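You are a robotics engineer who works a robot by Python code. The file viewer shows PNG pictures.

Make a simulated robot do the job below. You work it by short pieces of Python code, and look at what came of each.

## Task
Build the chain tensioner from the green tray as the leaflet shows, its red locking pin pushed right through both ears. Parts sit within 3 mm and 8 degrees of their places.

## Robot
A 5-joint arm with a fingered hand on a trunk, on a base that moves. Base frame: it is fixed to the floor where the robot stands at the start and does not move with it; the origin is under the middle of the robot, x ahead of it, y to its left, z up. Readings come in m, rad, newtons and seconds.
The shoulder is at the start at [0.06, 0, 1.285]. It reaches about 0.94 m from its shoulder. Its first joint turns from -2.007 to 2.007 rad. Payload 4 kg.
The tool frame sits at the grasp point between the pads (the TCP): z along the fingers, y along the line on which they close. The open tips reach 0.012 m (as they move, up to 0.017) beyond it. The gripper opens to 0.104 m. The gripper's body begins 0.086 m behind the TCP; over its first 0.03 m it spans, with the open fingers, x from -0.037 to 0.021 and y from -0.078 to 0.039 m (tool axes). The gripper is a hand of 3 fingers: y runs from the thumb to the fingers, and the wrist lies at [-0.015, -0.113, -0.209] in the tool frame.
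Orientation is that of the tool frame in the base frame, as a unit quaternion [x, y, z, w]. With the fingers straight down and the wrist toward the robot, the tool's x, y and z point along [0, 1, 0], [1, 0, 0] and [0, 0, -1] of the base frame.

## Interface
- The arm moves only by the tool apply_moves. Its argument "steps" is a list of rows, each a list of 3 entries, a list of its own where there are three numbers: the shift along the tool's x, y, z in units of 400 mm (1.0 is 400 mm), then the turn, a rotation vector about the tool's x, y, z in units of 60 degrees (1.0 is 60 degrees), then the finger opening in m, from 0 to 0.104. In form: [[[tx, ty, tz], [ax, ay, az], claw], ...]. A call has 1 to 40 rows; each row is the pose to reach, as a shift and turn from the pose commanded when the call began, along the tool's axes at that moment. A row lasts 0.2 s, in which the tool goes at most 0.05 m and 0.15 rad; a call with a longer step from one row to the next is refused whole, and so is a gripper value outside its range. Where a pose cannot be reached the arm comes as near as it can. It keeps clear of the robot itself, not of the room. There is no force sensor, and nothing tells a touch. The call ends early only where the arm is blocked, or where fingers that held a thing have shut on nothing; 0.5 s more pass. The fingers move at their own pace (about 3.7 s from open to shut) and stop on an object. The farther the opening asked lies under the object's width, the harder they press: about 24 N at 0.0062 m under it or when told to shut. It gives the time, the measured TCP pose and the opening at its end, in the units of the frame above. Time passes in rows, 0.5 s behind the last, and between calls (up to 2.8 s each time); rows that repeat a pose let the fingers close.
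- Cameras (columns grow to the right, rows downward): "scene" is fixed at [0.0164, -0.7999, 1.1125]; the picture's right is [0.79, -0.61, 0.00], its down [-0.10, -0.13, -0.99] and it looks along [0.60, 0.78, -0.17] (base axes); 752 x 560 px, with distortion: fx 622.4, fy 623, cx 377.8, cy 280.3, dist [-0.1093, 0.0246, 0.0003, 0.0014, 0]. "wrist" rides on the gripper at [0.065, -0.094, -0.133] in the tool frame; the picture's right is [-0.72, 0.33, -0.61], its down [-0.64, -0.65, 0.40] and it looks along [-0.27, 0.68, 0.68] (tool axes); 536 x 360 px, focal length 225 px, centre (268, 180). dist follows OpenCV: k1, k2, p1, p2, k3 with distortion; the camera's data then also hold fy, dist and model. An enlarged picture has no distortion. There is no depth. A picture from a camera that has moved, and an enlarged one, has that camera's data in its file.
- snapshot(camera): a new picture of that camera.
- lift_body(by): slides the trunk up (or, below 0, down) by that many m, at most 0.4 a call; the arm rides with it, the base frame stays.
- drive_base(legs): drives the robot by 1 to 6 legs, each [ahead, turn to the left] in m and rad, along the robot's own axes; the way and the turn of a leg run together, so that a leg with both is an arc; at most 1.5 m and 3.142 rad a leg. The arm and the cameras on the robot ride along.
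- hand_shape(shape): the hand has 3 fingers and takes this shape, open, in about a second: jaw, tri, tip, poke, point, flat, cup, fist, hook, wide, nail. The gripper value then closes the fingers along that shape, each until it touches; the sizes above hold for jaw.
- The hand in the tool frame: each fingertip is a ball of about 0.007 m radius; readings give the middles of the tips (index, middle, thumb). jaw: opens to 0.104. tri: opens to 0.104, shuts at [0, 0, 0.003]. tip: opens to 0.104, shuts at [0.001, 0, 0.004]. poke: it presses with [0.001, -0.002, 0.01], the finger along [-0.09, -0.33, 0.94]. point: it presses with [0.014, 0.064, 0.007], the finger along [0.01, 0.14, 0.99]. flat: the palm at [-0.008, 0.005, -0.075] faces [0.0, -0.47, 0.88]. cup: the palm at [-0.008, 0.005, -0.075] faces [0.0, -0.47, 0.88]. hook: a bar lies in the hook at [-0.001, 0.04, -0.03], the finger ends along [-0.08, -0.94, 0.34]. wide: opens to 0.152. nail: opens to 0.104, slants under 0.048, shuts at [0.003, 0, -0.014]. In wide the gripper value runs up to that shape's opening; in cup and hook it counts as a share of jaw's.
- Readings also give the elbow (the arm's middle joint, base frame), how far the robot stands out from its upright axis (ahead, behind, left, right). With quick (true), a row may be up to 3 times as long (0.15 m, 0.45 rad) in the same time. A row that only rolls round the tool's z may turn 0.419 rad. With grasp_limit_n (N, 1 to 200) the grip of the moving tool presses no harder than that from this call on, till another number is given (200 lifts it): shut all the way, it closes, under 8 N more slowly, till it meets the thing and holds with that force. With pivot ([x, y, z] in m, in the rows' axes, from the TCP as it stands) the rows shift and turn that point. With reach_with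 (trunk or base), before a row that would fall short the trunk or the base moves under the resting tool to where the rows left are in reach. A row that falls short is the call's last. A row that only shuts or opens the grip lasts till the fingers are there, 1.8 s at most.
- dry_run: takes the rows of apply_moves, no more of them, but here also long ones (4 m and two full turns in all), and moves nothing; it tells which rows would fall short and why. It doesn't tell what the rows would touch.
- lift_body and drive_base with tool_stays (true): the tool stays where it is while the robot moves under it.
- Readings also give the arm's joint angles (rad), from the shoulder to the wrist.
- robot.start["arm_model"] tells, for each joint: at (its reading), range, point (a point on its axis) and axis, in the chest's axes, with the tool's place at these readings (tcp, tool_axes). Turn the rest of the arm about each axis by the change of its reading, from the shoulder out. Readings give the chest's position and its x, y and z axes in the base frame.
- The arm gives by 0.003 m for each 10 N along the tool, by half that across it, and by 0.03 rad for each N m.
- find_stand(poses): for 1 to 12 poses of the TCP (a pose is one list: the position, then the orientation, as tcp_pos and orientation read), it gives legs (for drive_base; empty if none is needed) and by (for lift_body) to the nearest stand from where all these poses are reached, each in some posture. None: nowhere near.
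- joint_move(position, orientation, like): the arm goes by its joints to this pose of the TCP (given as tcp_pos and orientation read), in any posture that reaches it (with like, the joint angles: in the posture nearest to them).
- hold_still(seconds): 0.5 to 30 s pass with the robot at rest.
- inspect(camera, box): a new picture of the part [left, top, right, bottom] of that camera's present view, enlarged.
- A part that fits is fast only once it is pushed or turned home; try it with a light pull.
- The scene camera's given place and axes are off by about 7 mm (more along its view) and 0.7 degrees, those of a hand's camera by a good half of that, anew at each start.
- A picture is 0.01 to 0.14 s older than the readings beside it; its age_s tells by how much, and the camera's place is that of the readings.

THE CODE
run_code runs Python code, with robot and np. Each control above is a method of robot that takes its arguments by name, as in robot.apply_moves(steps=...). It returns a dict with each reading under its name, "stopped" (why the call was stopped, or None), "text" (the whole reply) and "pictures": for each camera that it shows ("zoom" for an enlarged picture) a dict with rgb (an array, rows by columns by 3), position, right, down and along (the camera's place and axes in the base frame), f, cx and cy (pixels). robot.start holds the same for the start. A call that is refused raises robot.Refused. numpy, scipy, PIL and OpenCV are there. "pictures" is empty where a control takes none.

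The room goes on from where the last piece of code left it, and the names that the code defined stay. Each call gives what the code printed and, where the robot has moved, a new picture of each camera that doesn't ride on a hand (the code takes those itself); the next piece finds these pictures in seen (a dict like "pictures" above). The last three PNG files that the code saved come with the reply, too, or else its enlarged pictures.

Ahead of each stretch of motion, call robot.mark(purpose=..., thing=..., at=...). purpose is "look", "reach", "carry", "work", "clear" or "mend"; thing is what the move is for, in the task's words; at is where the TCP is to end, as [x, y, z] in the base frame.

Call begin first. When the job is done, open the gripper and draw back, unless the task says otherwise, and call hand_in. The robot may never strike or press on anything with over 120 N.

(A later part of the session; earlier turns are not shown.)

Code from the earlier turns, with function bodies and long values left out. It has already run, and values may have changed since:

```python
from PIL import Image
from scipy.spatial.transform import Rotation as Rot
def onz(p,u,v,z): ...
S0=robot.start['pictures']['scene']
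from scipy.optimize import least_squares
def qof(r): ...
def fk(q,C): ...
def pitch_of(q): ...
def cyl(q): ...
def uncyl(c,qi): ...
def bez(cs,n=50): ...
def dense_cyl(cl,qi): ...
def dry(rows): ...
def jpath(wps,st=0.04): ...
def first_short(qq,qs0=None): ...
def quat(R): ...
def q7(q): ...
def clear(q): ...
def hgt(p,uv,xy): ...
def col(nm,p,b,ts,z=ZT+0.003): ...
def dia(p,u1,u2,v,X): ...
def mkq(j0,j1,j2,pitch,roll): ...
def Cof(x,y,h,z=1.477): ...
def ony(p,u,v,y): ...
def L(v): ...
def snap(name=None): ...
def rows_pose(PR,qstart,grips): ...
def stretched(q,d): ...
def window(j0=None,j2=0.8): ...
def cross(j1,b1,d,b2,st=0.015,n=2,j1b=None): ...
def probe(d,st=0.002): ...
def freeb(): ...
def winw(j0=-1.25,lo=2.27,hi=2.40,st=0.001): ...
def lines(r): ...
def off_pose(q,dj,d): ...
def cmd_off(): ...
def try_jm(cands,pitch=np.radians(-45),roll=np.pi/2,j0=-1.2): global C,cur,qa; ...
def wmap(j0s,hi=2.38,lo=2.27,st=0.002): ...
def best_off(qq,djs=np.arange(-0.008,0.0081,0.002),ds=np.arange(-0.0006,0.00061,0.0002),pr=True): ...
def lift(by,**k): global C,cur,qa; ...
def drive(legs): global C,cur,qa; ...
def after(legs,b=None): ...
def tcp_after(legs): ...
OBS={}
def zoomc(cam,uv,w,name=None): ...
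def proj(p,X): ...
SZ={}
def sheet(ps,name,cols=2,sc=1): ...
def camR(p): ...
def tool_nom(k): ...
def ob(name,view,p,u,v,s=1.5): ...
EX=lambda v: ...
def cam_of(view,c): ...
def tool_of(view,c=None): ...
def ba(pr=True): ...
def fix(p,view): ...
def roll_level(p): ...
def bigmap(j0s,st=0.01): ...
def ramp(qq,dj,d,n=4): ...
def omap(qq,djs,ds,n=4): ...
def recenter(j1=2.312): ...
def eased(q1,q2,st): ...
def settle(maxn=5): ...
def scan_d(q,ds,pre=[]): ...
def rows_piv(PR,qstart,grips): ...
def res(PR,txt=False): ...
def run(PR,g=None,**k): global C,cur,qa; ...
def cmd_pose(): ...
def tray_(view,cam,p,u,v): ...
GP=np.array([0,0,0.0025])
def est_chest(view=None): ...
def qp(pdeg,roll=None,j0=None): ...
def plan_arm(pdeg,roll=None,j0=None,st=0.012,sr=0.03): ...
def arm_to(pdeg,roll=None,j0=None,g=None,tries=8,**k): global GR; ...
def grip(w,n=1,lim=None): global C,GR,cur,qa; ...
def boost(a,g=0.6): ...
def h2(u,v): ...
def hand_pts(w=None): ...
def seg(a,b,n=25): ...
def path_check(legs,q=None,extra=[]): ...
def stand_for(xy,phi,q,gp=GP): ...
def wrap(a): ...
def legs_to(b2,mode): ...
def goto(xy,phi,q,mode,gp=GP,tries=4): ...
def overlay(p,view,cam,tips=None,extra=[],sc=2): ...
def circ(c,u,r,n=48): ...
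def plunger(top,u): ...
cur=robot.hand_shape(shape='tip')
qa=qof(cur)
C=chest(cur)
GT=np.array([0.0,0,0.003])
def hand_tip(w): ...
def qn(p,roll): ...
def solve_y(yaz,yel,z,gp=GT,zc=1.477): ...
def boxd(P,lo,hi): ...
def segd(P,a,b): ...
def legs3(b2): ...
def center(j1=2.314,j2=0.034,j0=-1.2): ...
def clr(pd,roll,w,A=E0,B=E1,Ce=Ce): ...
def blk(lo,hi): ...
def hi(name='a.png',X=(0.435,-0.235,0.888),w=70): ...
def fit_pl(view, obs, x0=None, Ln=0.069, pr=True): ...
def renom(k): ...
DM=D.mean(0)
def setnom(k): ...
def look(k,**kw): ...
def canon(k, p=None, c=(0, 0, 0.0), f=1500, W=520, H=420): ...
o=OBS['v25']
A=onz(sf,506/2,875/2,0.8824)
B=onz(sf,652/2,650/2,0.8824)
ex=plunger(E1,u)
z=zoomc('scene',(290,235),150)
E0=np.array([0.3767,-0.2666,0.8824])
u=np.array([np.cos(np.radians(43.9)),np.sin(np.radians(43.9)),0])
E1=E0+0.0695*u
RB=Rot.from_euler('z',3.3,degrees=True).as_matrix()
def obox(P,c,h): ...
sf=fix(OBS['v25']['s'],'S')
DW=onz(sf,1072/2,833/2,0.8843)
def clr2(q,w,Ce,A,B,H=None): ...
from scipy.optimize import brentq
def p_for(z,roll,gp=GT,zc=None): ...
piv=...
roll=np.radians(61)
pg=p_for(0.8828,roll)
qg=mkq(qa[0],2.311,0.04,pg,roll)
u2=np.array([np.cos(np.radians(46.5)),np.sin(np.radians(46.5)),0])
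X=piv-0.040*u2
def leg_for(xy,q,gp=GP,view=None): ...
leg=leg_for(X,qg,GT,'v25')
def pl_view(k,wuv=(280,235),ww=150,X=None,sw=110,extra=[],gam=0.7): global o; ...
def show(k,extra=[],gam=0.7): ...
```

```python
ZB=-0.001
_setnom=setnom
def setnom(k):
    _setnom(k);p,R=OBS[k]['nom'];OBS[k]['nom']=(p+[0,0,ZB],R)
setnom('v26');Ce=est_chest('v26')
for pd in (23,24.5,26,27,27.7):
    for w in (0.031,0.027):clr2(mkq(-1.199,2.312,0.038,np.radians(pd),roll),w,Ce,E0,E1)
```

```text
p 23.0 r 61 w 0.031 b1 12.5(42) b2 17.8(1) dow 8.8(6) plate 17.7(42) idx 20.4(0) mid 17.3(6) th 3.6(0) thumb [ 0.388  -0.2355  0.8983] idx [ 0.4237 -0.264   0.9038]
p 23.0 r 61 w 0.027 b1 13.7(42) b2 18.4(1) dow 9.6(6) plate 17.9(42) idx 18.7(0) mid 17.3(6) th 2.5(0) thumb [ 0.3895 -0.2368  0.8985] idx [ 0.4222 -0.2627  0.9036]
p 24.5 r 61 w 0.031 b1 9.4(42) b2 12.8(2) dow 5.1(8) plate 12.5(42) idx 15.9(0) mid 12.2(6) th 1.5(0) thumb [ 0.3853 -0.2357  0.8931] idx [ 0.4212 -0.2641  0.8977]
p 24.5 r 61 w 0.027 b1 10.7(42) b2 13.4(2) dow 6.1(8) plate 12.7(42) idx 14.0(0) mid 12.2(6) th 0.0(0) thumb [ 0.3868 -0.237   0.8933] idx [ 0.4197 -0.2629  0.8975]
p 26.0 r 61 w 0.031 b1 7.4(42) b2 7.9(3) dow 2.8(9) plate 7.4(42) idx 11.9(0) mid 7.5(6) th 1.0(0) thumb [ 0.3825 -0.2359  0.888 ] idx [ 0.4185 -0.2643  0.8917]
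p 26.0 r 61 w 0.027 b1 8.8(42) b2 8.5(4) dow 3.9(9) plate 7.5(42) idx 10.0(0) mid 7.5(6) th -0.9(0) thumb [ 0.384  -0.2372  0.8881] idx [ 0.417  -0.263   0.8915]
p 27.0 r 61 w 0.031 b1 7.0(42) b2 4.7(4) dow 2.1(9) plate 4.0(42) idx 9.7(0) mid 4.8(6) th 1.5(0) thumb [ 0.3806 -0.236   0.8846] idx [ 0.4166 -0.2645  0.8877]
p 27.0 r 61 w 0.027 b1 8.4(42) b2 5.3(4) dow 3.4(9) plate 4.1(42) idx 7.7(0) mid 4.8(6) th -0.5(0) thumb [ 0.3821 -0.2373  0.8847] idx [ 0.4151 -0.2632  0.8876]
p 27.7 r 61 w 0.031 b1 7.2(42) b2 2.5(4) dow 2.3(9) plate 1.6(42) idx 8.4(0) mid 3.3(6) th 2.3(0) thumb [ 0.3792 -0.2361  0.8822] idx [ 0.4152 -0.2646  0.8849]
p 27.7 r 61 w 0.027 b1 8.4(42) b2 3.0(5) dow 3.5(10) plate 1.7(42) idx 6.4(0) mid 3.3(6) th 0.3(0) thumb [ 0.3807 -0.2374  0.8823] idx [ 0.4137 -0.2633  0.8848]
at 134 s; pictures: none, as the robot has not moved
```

```python
arm_to(27.4,roll,j0=-1.2,g=0.031,tries=3)
pl_view('v27',extra=plunger(E1,u))
def rel(k,A,U):
    pt,Rt=tool_of(k);n=np.array([U[1],-U[0],0]);n/=np.linalg.norm(n);w=np.cross(n,U)
    for nm,t in zip(('idx','mid','thumb','pinch'),OBS[k]['r']['fingertips']+[GT]):
        e=pt+Rt@np.array(t)-A;print(nm,'along %.1f right %.1f up %.1f'%(e@U*1e3,e@n*1e3,e@w*1e3))
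    print('axis in tool',Rt.T@U)
rel('v27',E0,u)
```

```text
rows 9 ok dj -0.002..0.004 bad 0 want 0.0005 use 0.0010 d -0.00003
[-1.199  2.309  0.047 -0.314  1.065] pitch 27.0 [0.3969, -0.2514, 0.8855] 0.0335 []
idx [0.0014, 0.0233, 0.0039] [ 0.4166 -0.2641  0.8869]
mid [-0.009, -0.0038, -0.047] [ 0.3647 -0.2805  0.9085]
thumb [0.0004, -0.0238, 0.0034] [ 0.3803 -0.2343  0.8831]
idx along 30.5 right 25.8 up 4.5
mid along -18.3 right 1.7 up 26.1
thumb along 25.0 right -20.8 up 0.7
pinch along 26.7 right 2.9 up 2.3
axis in tool [0.6149 0.0959 0.7828]
at 136 s; pictures: scene, a.png, b.png, c.png
```

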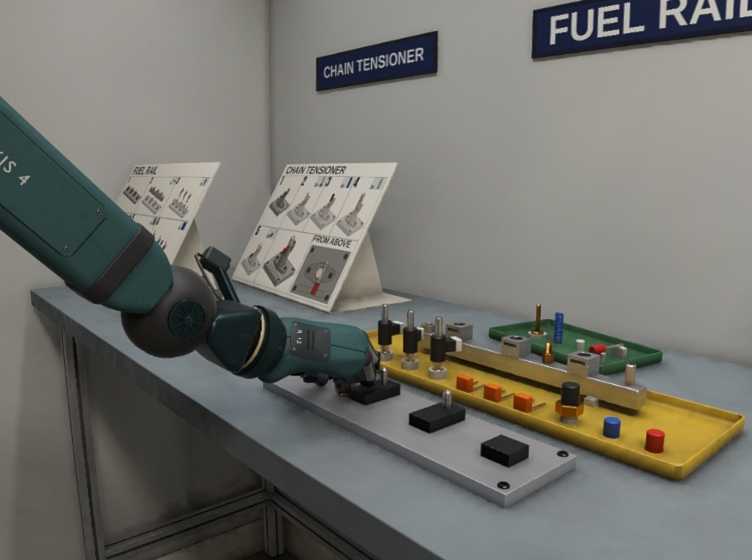

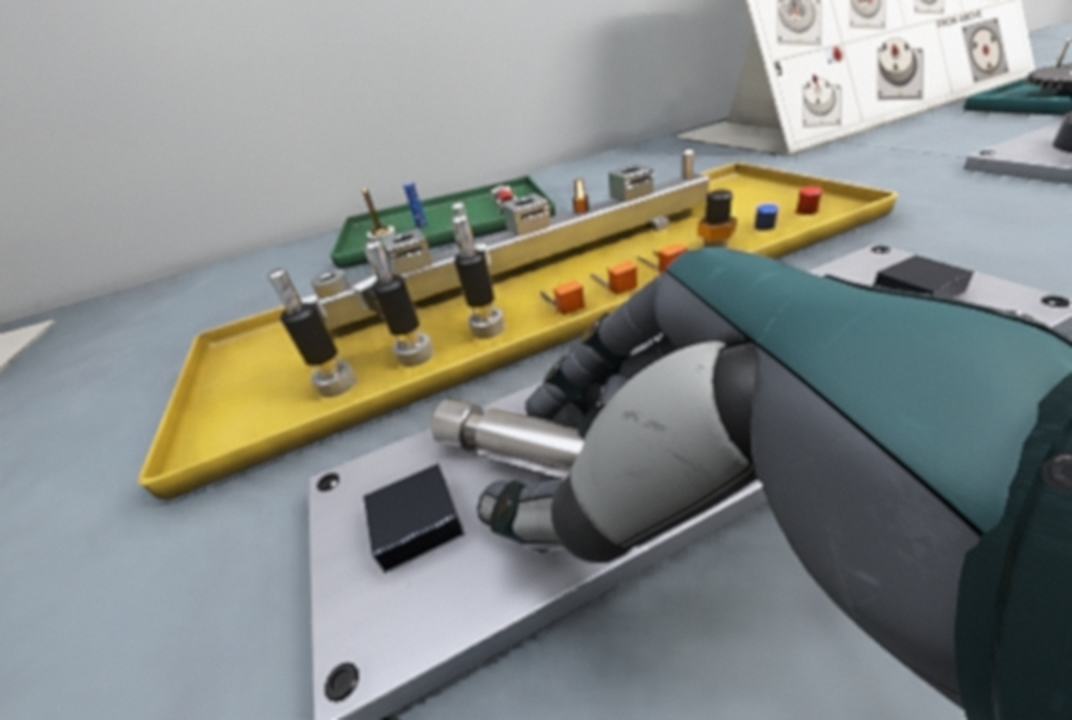

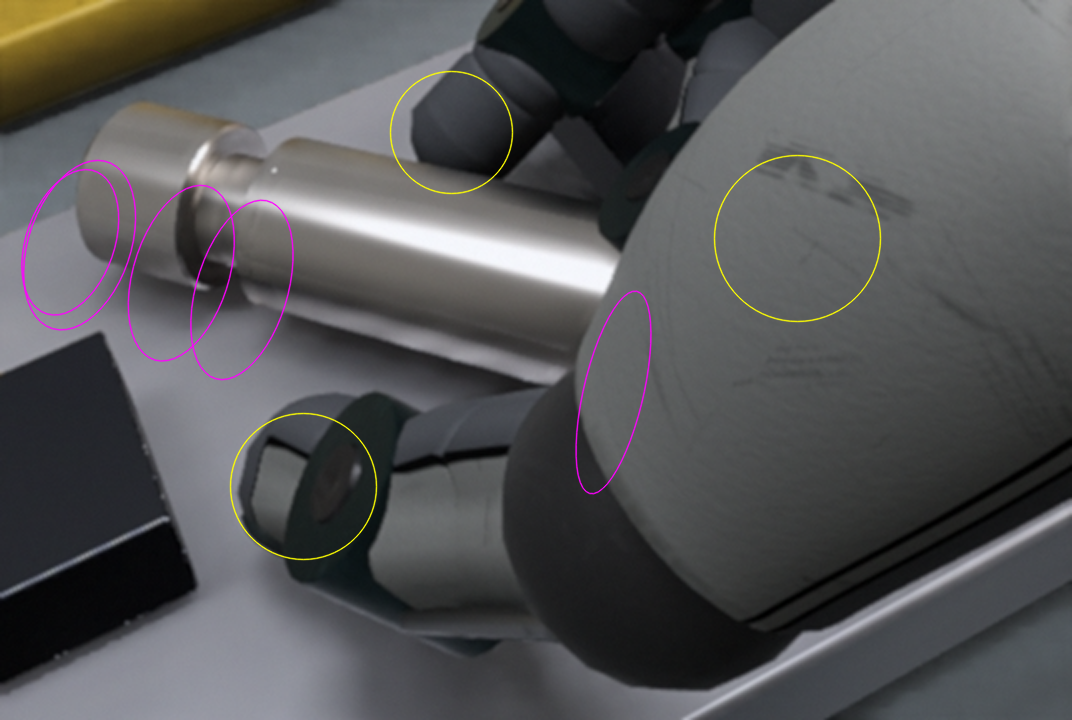

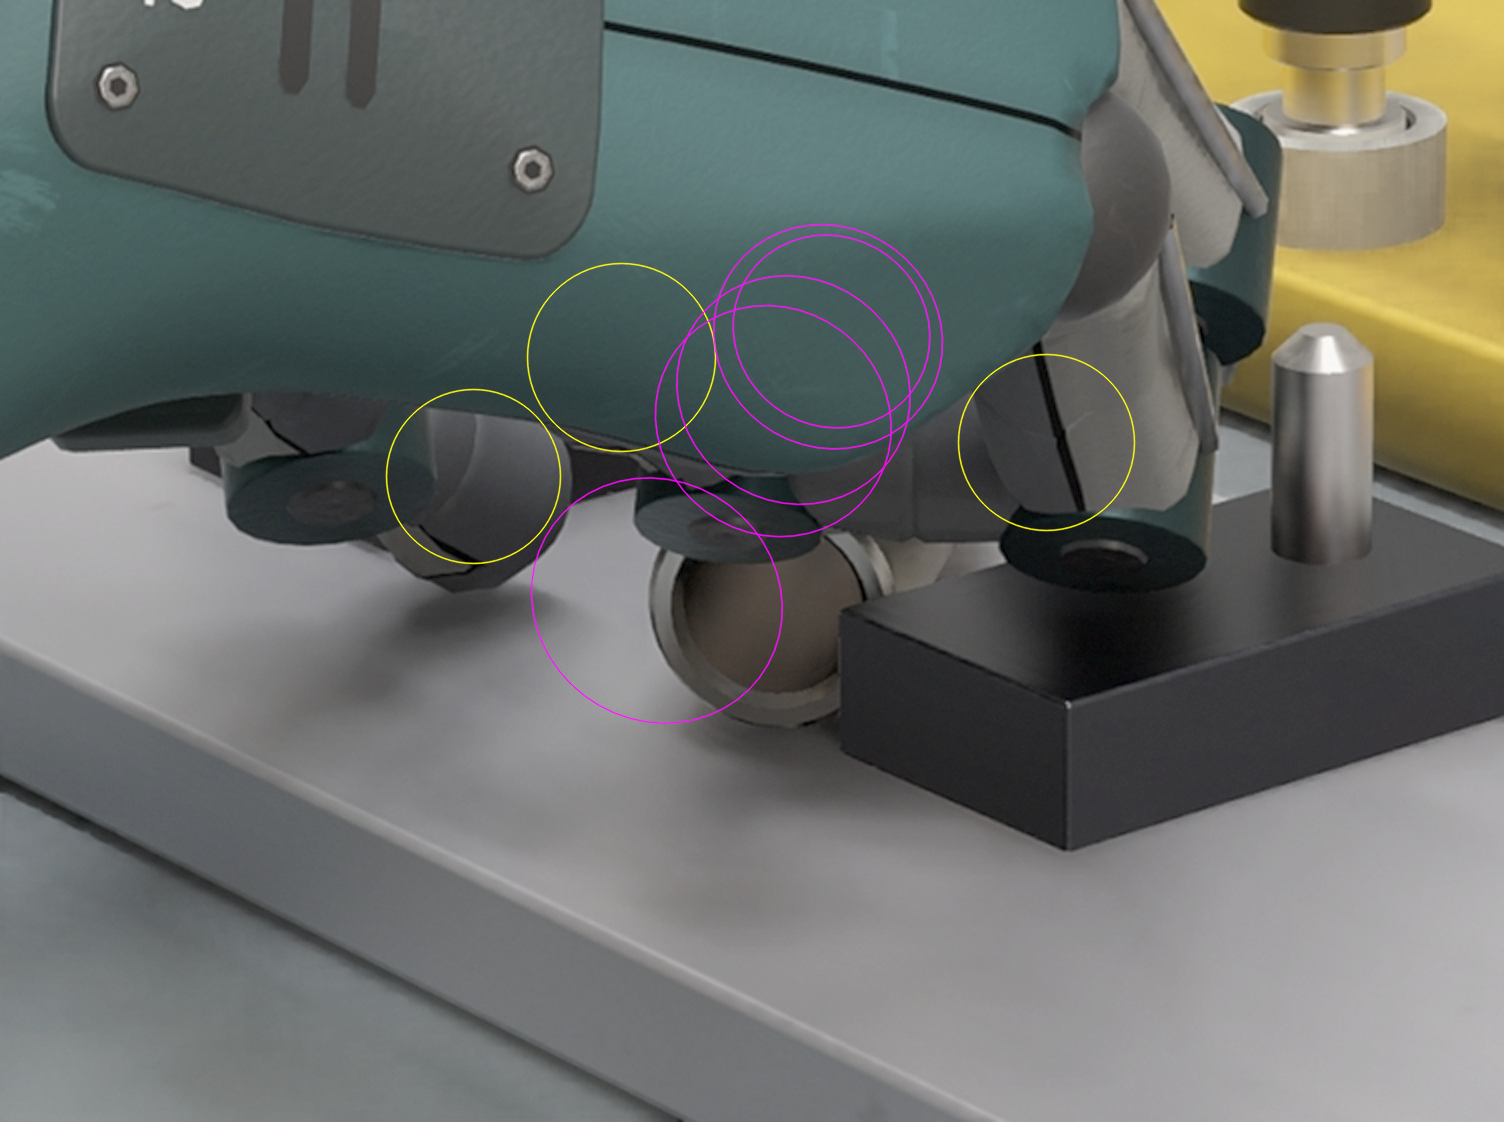

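```python
grip(0.025,1)
arm_to(27.5,qa[4],tries=1)
pl_view('v28',extra=[])
rel('v28',E0,u)
```

```text
grip 0.0264 [[-0.0004, 0.0204, 0.004], [-0.009, -0.0038, -0.047], [-0.0002, -0.0201, 0.0024]] [-1.199  2.311  0.045 -0.312  1.065] [0.3961, -0.252, 0.8847] [] 137.4
  rows 2 ok dj -0.008..0.011 bad 0 want -0.0026 use -0.0026 d -0.00034
[-1.199  2.309  0.038 -0.293  1.065] pitch 27.7 [0.3959, -0.251, 0.8847] 0.0265 []
idx [-0.0004, 0.0204, 0.004] [ 0.4134 -0.2624  0.8848]
mid [-0.009, -0.0038, -0.047] [ 0.3646 -0.2799  0.9087]
thumb [-0.0002, -0.0201, 0.0024] [ 0.3819 -0.237   0.8834]
idx along 29.4 right 22.5 up 2.4
mid along -17.9 right 1.2 up 26.3
thumb along 24.3 right -17.7 up 1.0
pinch along 26.9 right 2.2 up 2.1
axis in tool [0.622  0.0969 0.777 ]
at 138 s; pictures: scene, a.png, b.png, c.png
```

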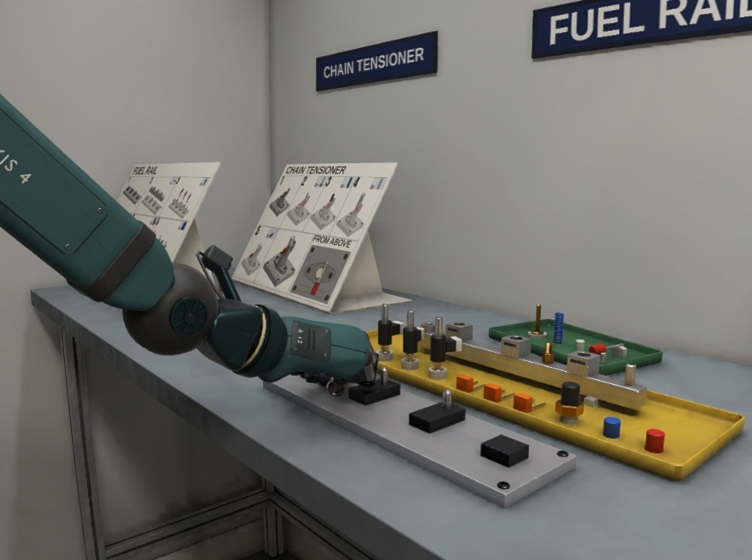

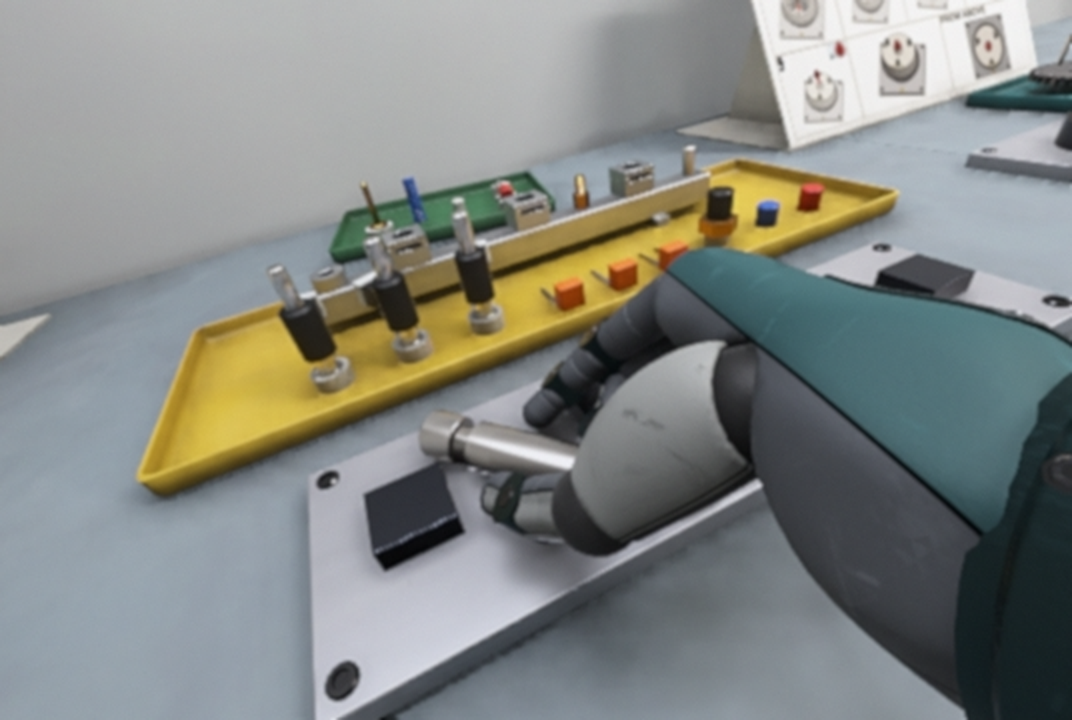

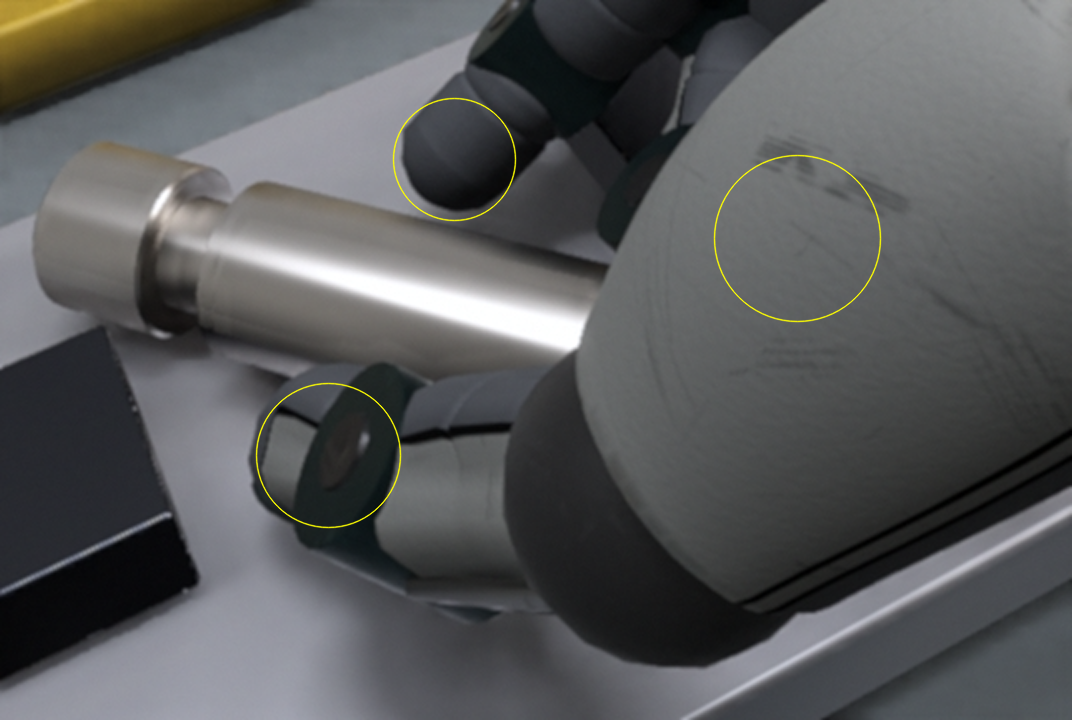

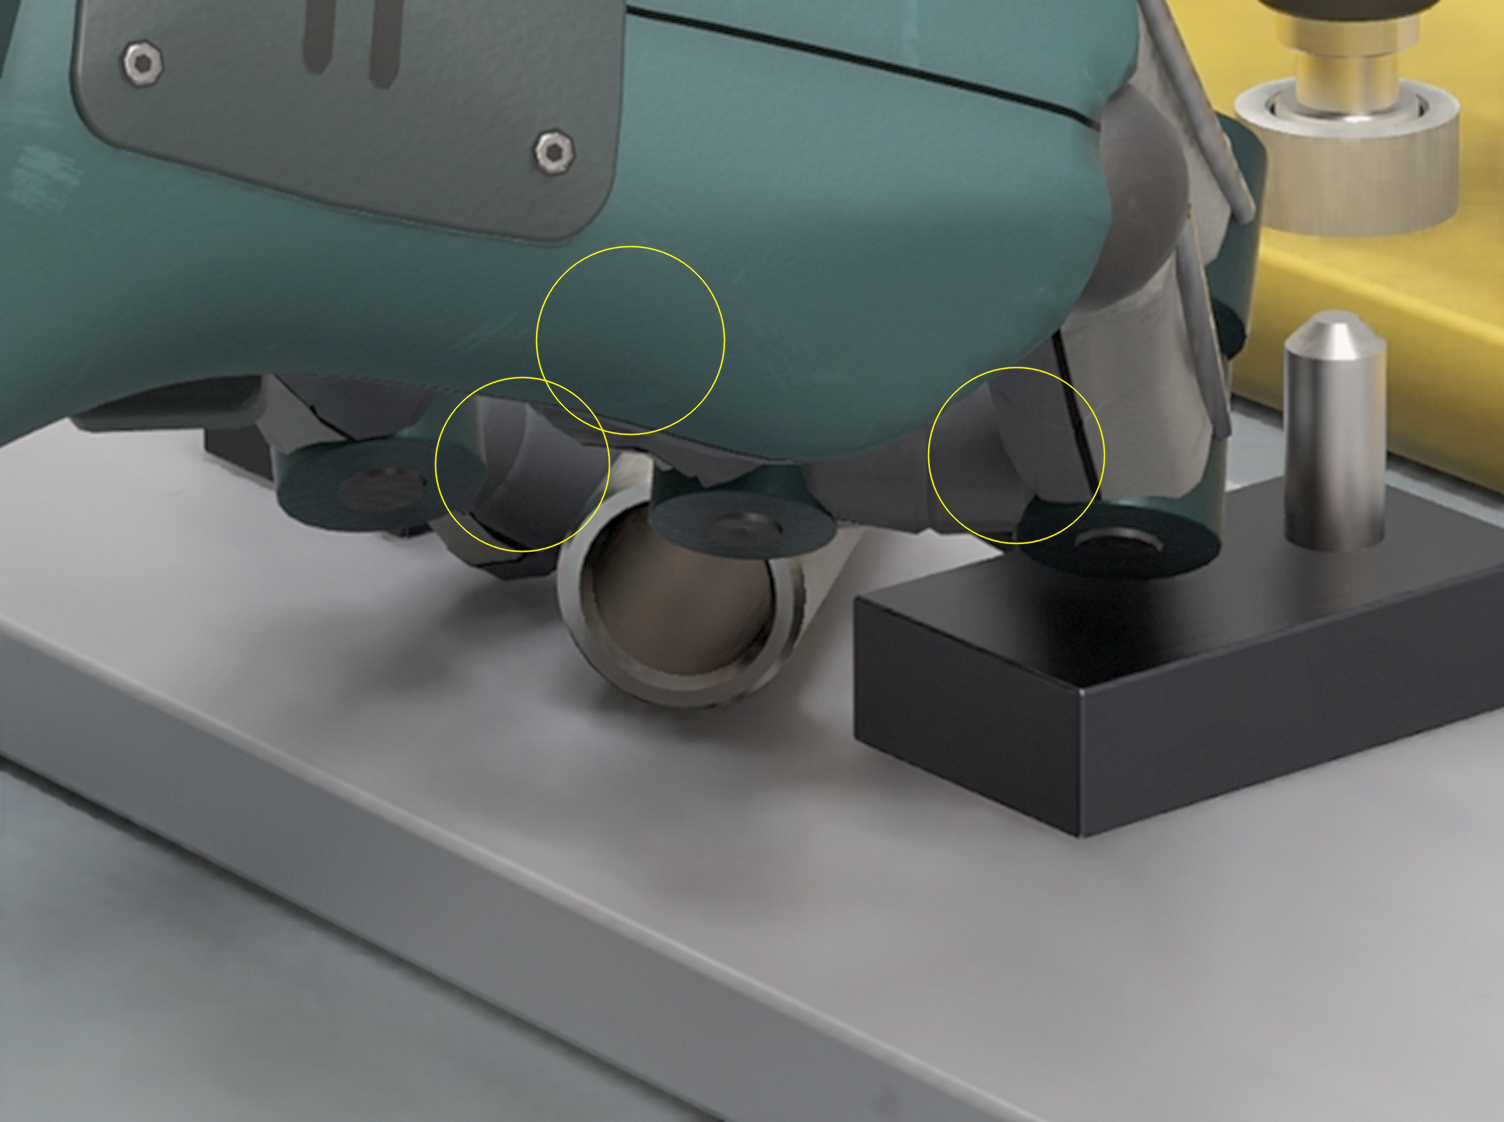

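```python
sf=fix(o['s'],'S');wf=fix(o['wz'],'v28')
A=onz(sf,683/2,586/2,0.8824);B=onz(wf,183/2,250/2,0.8824);print(A,B,np.linalg.norm(B-A),np.degrees(np.arctan2(*(B-A)[1::-1])))
u=(B-A)/np.linalg.norm(B-A);E0=B-0.054*u;E1=E0+0.0695*u;rel('v28',E0,u)
Ce0=est_chest('v28');h0=np.arctan2(Ce0[1][1,0],Ce0[1][0,0]);b0=(*Ce0[0][:2],h0)
p0,R0=fk(qa,Ce0);At,Bt=R0.T@(E0-p0),R0.T@(E1-p0)
Xr=np.array([0.3635,-0.2605,0.884]);leg=leg_for(Xr,qa,GT,'v28');print(leg)
for s in (0,0.25,0.5,0.75,1):
    Ce=Cof(*after([leg*s],b0),Ce0[0][2]);p,R=fk(qa,Ce);clr2(qa,0.016,Ce,p+R@At,p+R@Bt)
clr2(qa,0.028,Ce,p+R@At,p+R@Bt);A2,B2=p+R@At,p+R@Bt;u2=(B2-A2)/0.0695;print(A2,B2,np.degrees(np.arctan2(u2[1],u2[0])))
b1=after([leg],b0);P=A2+0.0585*u2
leg2=least_squares(lambda x:(lambda a:a[0]+a[1]@GT)(fk(qa,Cof(*after([x],b1),Ce0[0][2])))[:2]-P[:2],[0,0]).x;print(P,leg2)
Ce=Cof(*after([leg2],b1),Ce0[0][2]);clr2(qa,0.026,Ce,A2,B2);print(fk(qa,Ce)[1].T@u2)
for uv in ((20,635),(1000,1105)):print('front edge',onz(sf,uv[0]/2,uv[1]/2,0.8726))
```

```text
[ 0.378  -0.2668  0.8824] [ 0.4176 -0.2298  0.8824] 0.05420069628879157 43.04710340924519
idx along 28.7 right 21.0 up 2.4
mid along -18.9 right 0.5 up 26.3
thumb along 23.1 right -19.1 up 1.0
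pinch along 25.9 right 0.8 up 2.1
axis in tool [0.6203 0.1117 0.7764]
error radial -0.0347 left -0.0086  z 0.8845
[-0.0884 -0.1267]
p 27.7 r 61 w 0.016 b1 11.0(42) b2 6.3(6) dow 7.0(10) plate 3.4(42) idx -0.7(0) mid 3.3(6) th -3.4(0) thumb [ 0.3857 -0.2397  0.884 ] idx [ 0.4104 -0.2585  0.8858]
p 27.7 r 61 w 0.016 b1 13.7(42) b2 4.6(5) dow 13.8(9) plate 3.4(42) idx -0.7(0) mid 3.3(6) th -3.4(0) thumb [ 0.3777 -0.2425  0.884 ] idx [ 0.4017 -0.262   0.8858]
p 27.7 r 61 w 0.016 b1 18.3(42) b2 3.1(5) dow 21.7(8) plate 3.4(42) idx -0.7(0) mid 3.3(6) th -3.4(0) thumb [ 0.3695 -0.245   0.884 ] idx [ 0.393  -0.2653  0.8858]
p 27.7 r 61 w 0.016 b1 24.4(42) b2 1.8(4) dow 29.8(6) plate 3.4(42) idx -0.7(0) mid 3.3(6) th -3.4(0) thumb [ 0.3613 -0.2473  0.884 ] idx [ 0.3841 -0.2683  0.8858]
p 27.7 r 61 w 0.016 b1 31.3(42) b2 5.5(3) dow 38.4(6) plate 3.4(42) idx -0.7(0) mid 3.3(6) th -3.4(0) thumb [ 0.353  -0.2492  0.884 ] idx [ 0.3751 -0.271   0.8858]
p 27.7 r 61 w 0.028 b1 31.4(42) b2 1.0(1) dow 34.9(5) plate 3.0(42) idx 5.2(0) mid 3.3(6) th 2.5(0) thumb [ 0.349  -0.2448  0.8836] idx [ 0.3791 -0.2754  0.8862]
[ 0.3422 -0.275   0.8826] [ 0.3986 -0.2343  0.8826] 35.78943635649452
[ 0.3896 -0.2408  0.8826] [0.0664 0.111 ]
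p 27.7 r 61 w 0.026 b1 1.0(42) b2 6.3(34) dow 15.5(11) plate 3.1(42) idx 2.9(0) mid 2.7(6) th 1.9(0) thumb [ 0.374  -0.2275  0.8837] idx [ 0.4059 -0.2532  0.8861]
[0.6042 0.2208 0.7656]
front edge [ 0.3435 -0.222   0.8726]
front edge [ 0.3524 -0.3454  0.8726]
at 138 s; pictures: none, as the robot has not moved
```

```python
Xr=np.array([0.3615,-0.2612,0.884])
robot.mark(purpose='mend',thing='plunger',at=L(Xr))
leg=leg_for(Xr,qa,GT,'v28');print(leg)
grip(0.0,1,4)
z28=zoomc('wrist',(280,235),150)
if cur['gripper_width']>0.011:
    drive([leg])
pl_view('v29');sheet([canon('v29',z28),canon('v29')],'a.png',2)
```

```text
error radial -0.0368 left -0.0092  z 0.8845
[-0.0934 -0.1342]
grip 0.0149 [[0.0006, 0.0136, 0.0036], [-0.0092, -0.0042, -0.0495], [0.0001, -0.0175, 0.0036]] [-1.199  2.314  0.026 -0.286  1.065] [0.3964, -0.2524, 0.8856] [] 139.3
drive [-0.3714, -0.1994, -1.267] [-1.201  2.313  0.031 -0.288  1.065] [0.3607, -0.2639, 0.8863] [] dt 1.8
idx [0.0006, 0.0136, 0.0036] [ 0.3715 -0.2712  0.8849]
mid [-0.0087, -0.0043, -0.0552] [ 0.32   -0.2908  0.9137]
thumb [0.0002, -0.0157, 0.0034] [ 0.3517 -0.2496  0.8829]
at 141 s; pictures: scene, b.png, c.png, a.png
```

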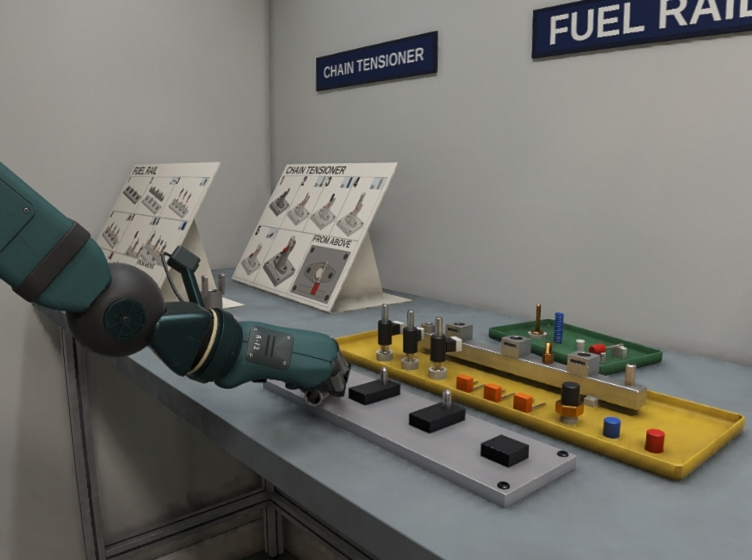

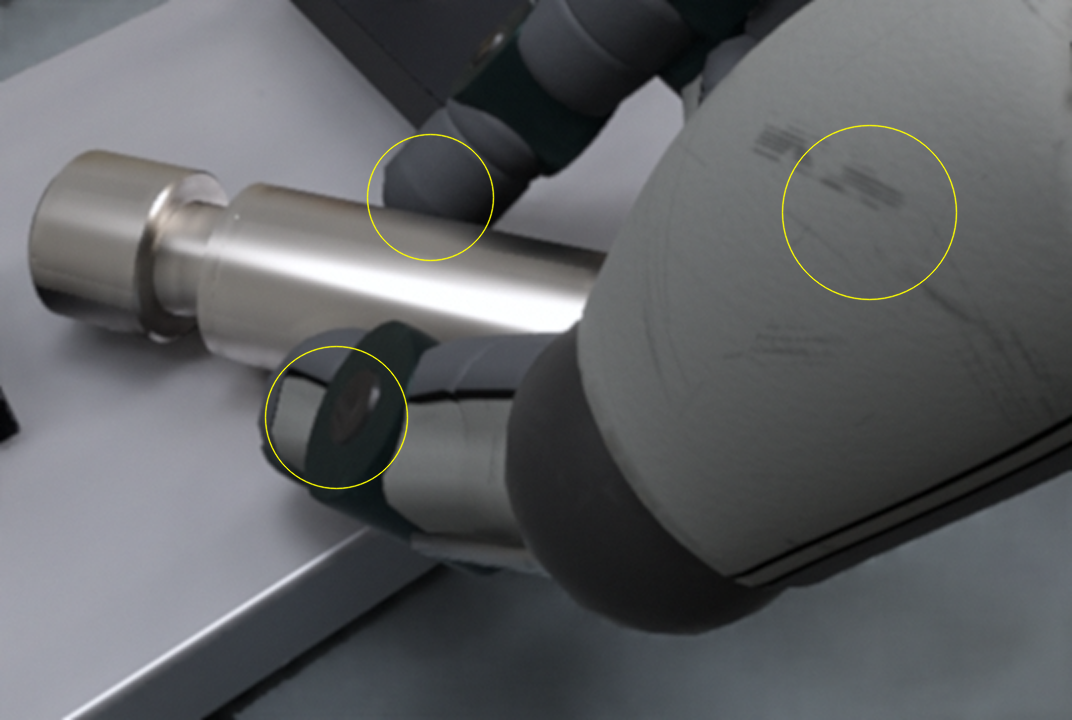

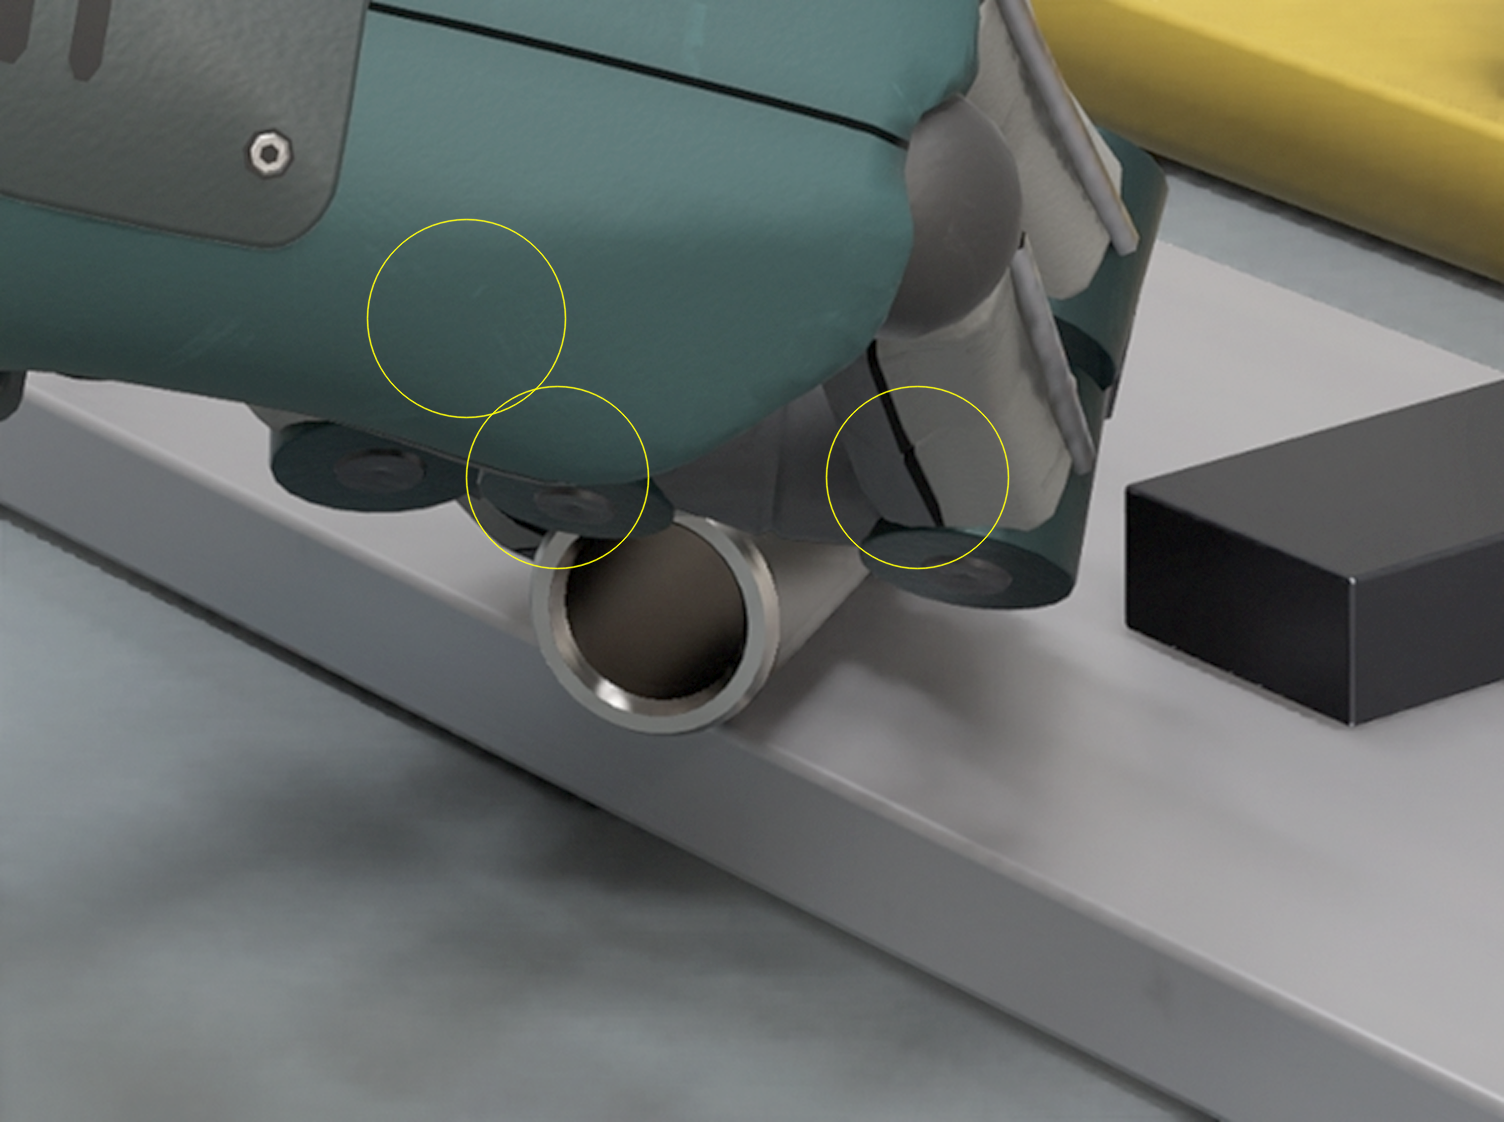

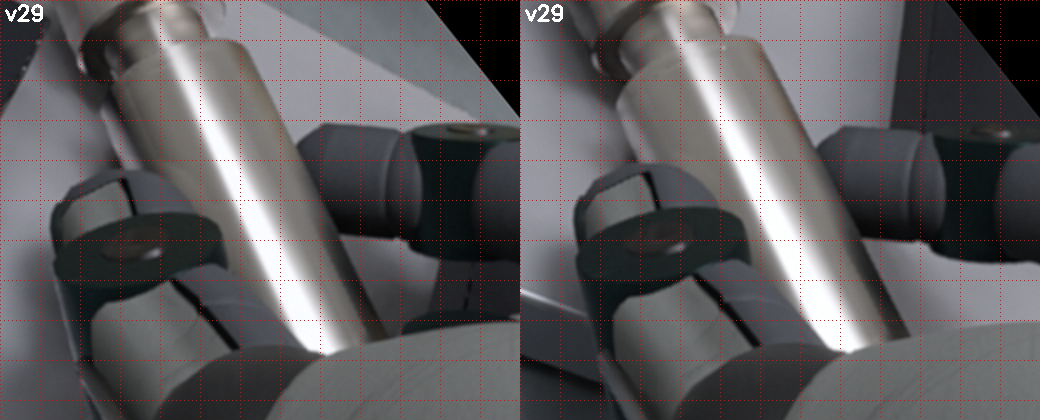

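```python
sf=fix(o['s'],'S');wf=fix(o['wz'],'v29')
A=onz(sf,655/2,613/2,0.8826);B=onz(wf,180/2,255/2,0.8826);print(A,B,np.linalg.norm(B-A),np.degrees(np.arctan2(*(B-A)[1::-1])))
u=(B-A)/np.linalg.norm(B-A);E0=B-0.054*u;E0[2]=0.8824;E1=E0+0.0695*u;rel('v29',E0,u)
X=E0+0.0588*u;qg=mkq(-1.2,2.312,0.038,p_for(0.8838,np.radians(62)),np.radians(62));print(X,np.degrees(pitch_of(qg)))
robot.mark(purpose='mend',thing='plunger',at=L(X))
leg=leg_for(X,qg,GT,'v29');print(leg)
grip(0.027,1)
arm_to(26.2,np.radians(62),tries=1)
pl_view('v30',extra=plunger(E1,u));rel('v30',E0,u)
```

```text
[ 0.3427 -0.2791  0.8826] [ 0.383  -0.2441  0.8826] 0.053438591022222634 41.01030999084484
idx along 27.5 right 12.9 up 2.5
mid along -24.2 right -6.1 up 31.3
thumb along 26.7 right -16.3 up 0.5
pinch along 26.5 right -0.7 up 1.6
axis in tool [0.6301 0.0138 0.7764]
[ 0.3866 -0.2409  0.8824] 27.872136882546364
error radial 0.0242 left 0.0229  z 0.8829
[0.0654 0.1124]
grip 0.0247 [[0.0002, 0.0205, 0.004], [-0.009, -0.0033, -0.0481], [0.0002, -0.0208, 0.0026]] [-1.201  2.307  0.04  -0.291  1.065] [0.3612, -0.2638, 0.8861] [] 142.9
  rows 3 ok dj -0.006..0.012 bad 0 want 0.0039 use 0.0039 d -0.00019
[-1.201  2.3    0.059 -0.318  1.07 ] pitch 26.9 [0.3625, -0.2648, 0.8871] 0.0246 ["stopped in row 3: the arm was blocked (arm near the robot's body); the commanded pose is now the measured one"]
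idx [0.0002, 0.0205, 0.004] [ 0.3779 -0.2768  0.8871]
mid [-0.009, -0.0033, -0.0481] [ 0.3262 -0.2887  0.9105]
thumb [0.0002, -0.0208, 0.0026] [ 0.3497 -0.2467  0.8851]
idx along 28.7 right 21.4 up 4.7
mid along -18.2 right -3.6 up 28.1
thumb along 27.1 right -19.9 up 2.7
pinch along 27.6 right 0.9 up 3.7
axis in tool [0.6195 0.0107 0.7849]
at 144 s; pictures: scene, a.png, b.png, c.png
```

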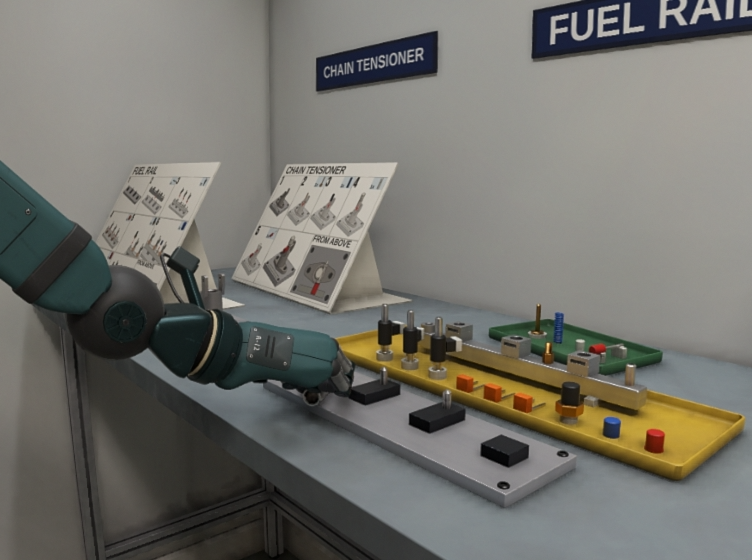

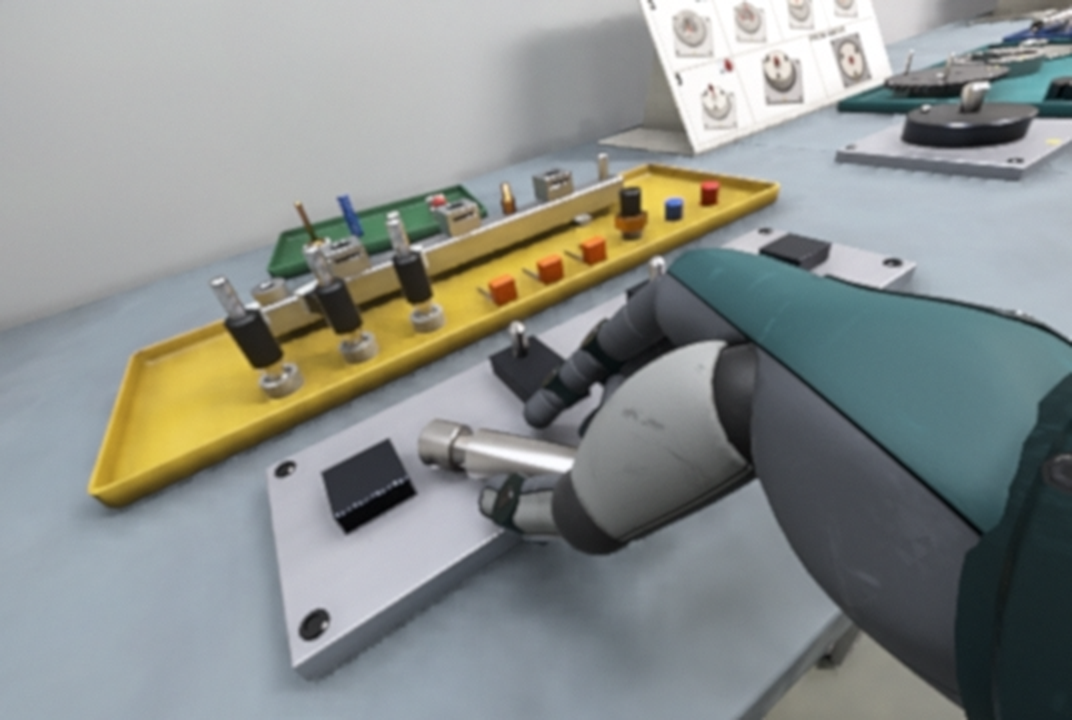

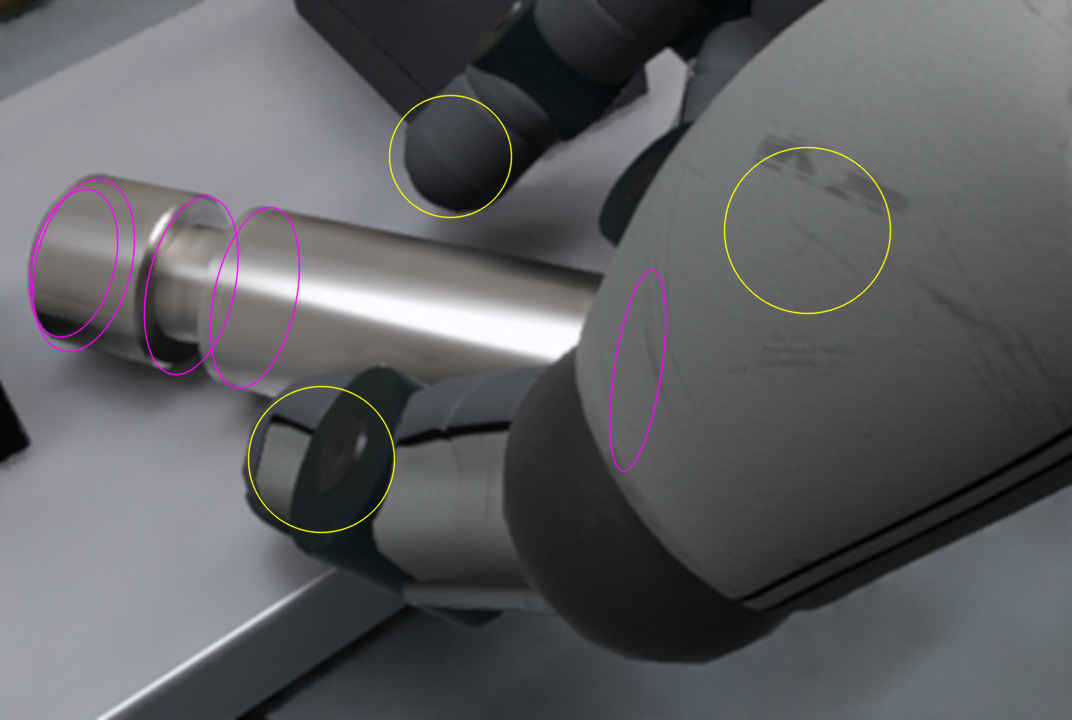

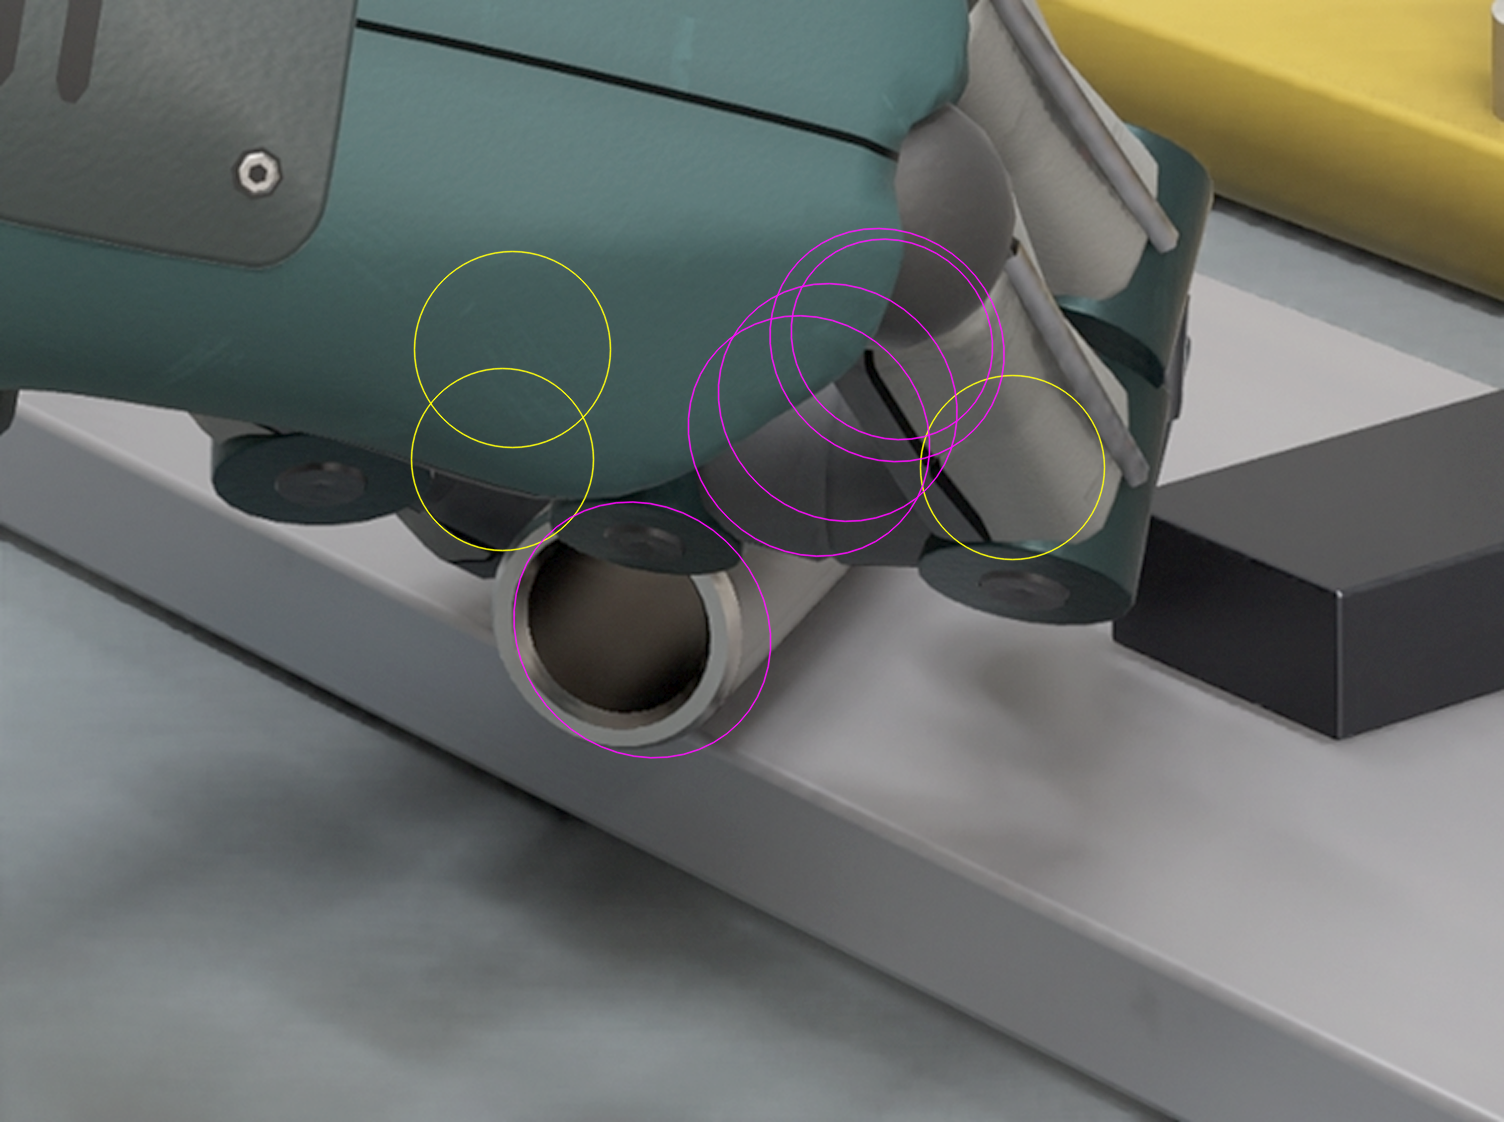

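```python
arm_to(25.6,np.radians(59.5),tries=2)
E0=E0+0.001*np.array([-u[1],u[0],0])+0.0005*u;E1=E0+0.0695*u
X=E0+0.0585*u+0.001*np.array([u[1],-u[0],0]);qg=mkq(qa[0],2.312,0.038,p_for(0.8838,np.radians(59.5)),np.radians(59.5));print(X,np.degrees(pitch_of(qg)))
leg=leg_for(X,qg,GT,'v30');print(leg)
if qa[1]>2.305:drive([leg])
pl_view('v31',extra=plunger(E1,u));rel('v31',E0,u);print(leg_for(X,qg,GT,'v31'))
```

```text
rows 2 ok dj -0.004..0.010 bad 0 want 0.0012 use 0.0012 d -0.00060
[-1.201  2.311  0.038 -0.333  1.04 ] pitch 25.5 [0.3652, -0.2642, 0.8933] 0.0246 []
[ 0.3868 -0.2408  0.8824] 27.582711358645117
error radial 0.0262 left 0.0228  z 0.8780
[0.0708 0.1189]
drive [-0.3481, -0.2632, -1.149] [-1.201  2.307  0.047 -0.339  1.04 ] [0.391, -0.2424, 0.8909] [] dt 1.7
idx [0.0002, 0.0205, 0.004] [ 0.4085 -0.2528  0.8917]
mid [-0.009, -0.0033, -0.0481] [ 0.3581 -0.2709  0.9142]
thumb [-0.001, -0.0189, 0.0022] [ 0.3773 -0.2288  0.8877]
idx along 67.0 right 24.3 up 9.3
mid along 17.1 right 4.9 up 31.8
thumb along 59.2 right -14.2 up 5.3
pinch along 63.1 right 4.2 up 7.6
axis in tool [0.6026 0.1437 0.785 ]
error radial -0.0011 left -0.0003  z 0.8821
[-0.0028 -0.004 ]
at 147 s; pictures: scene, a.png, b.png, c.png
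```

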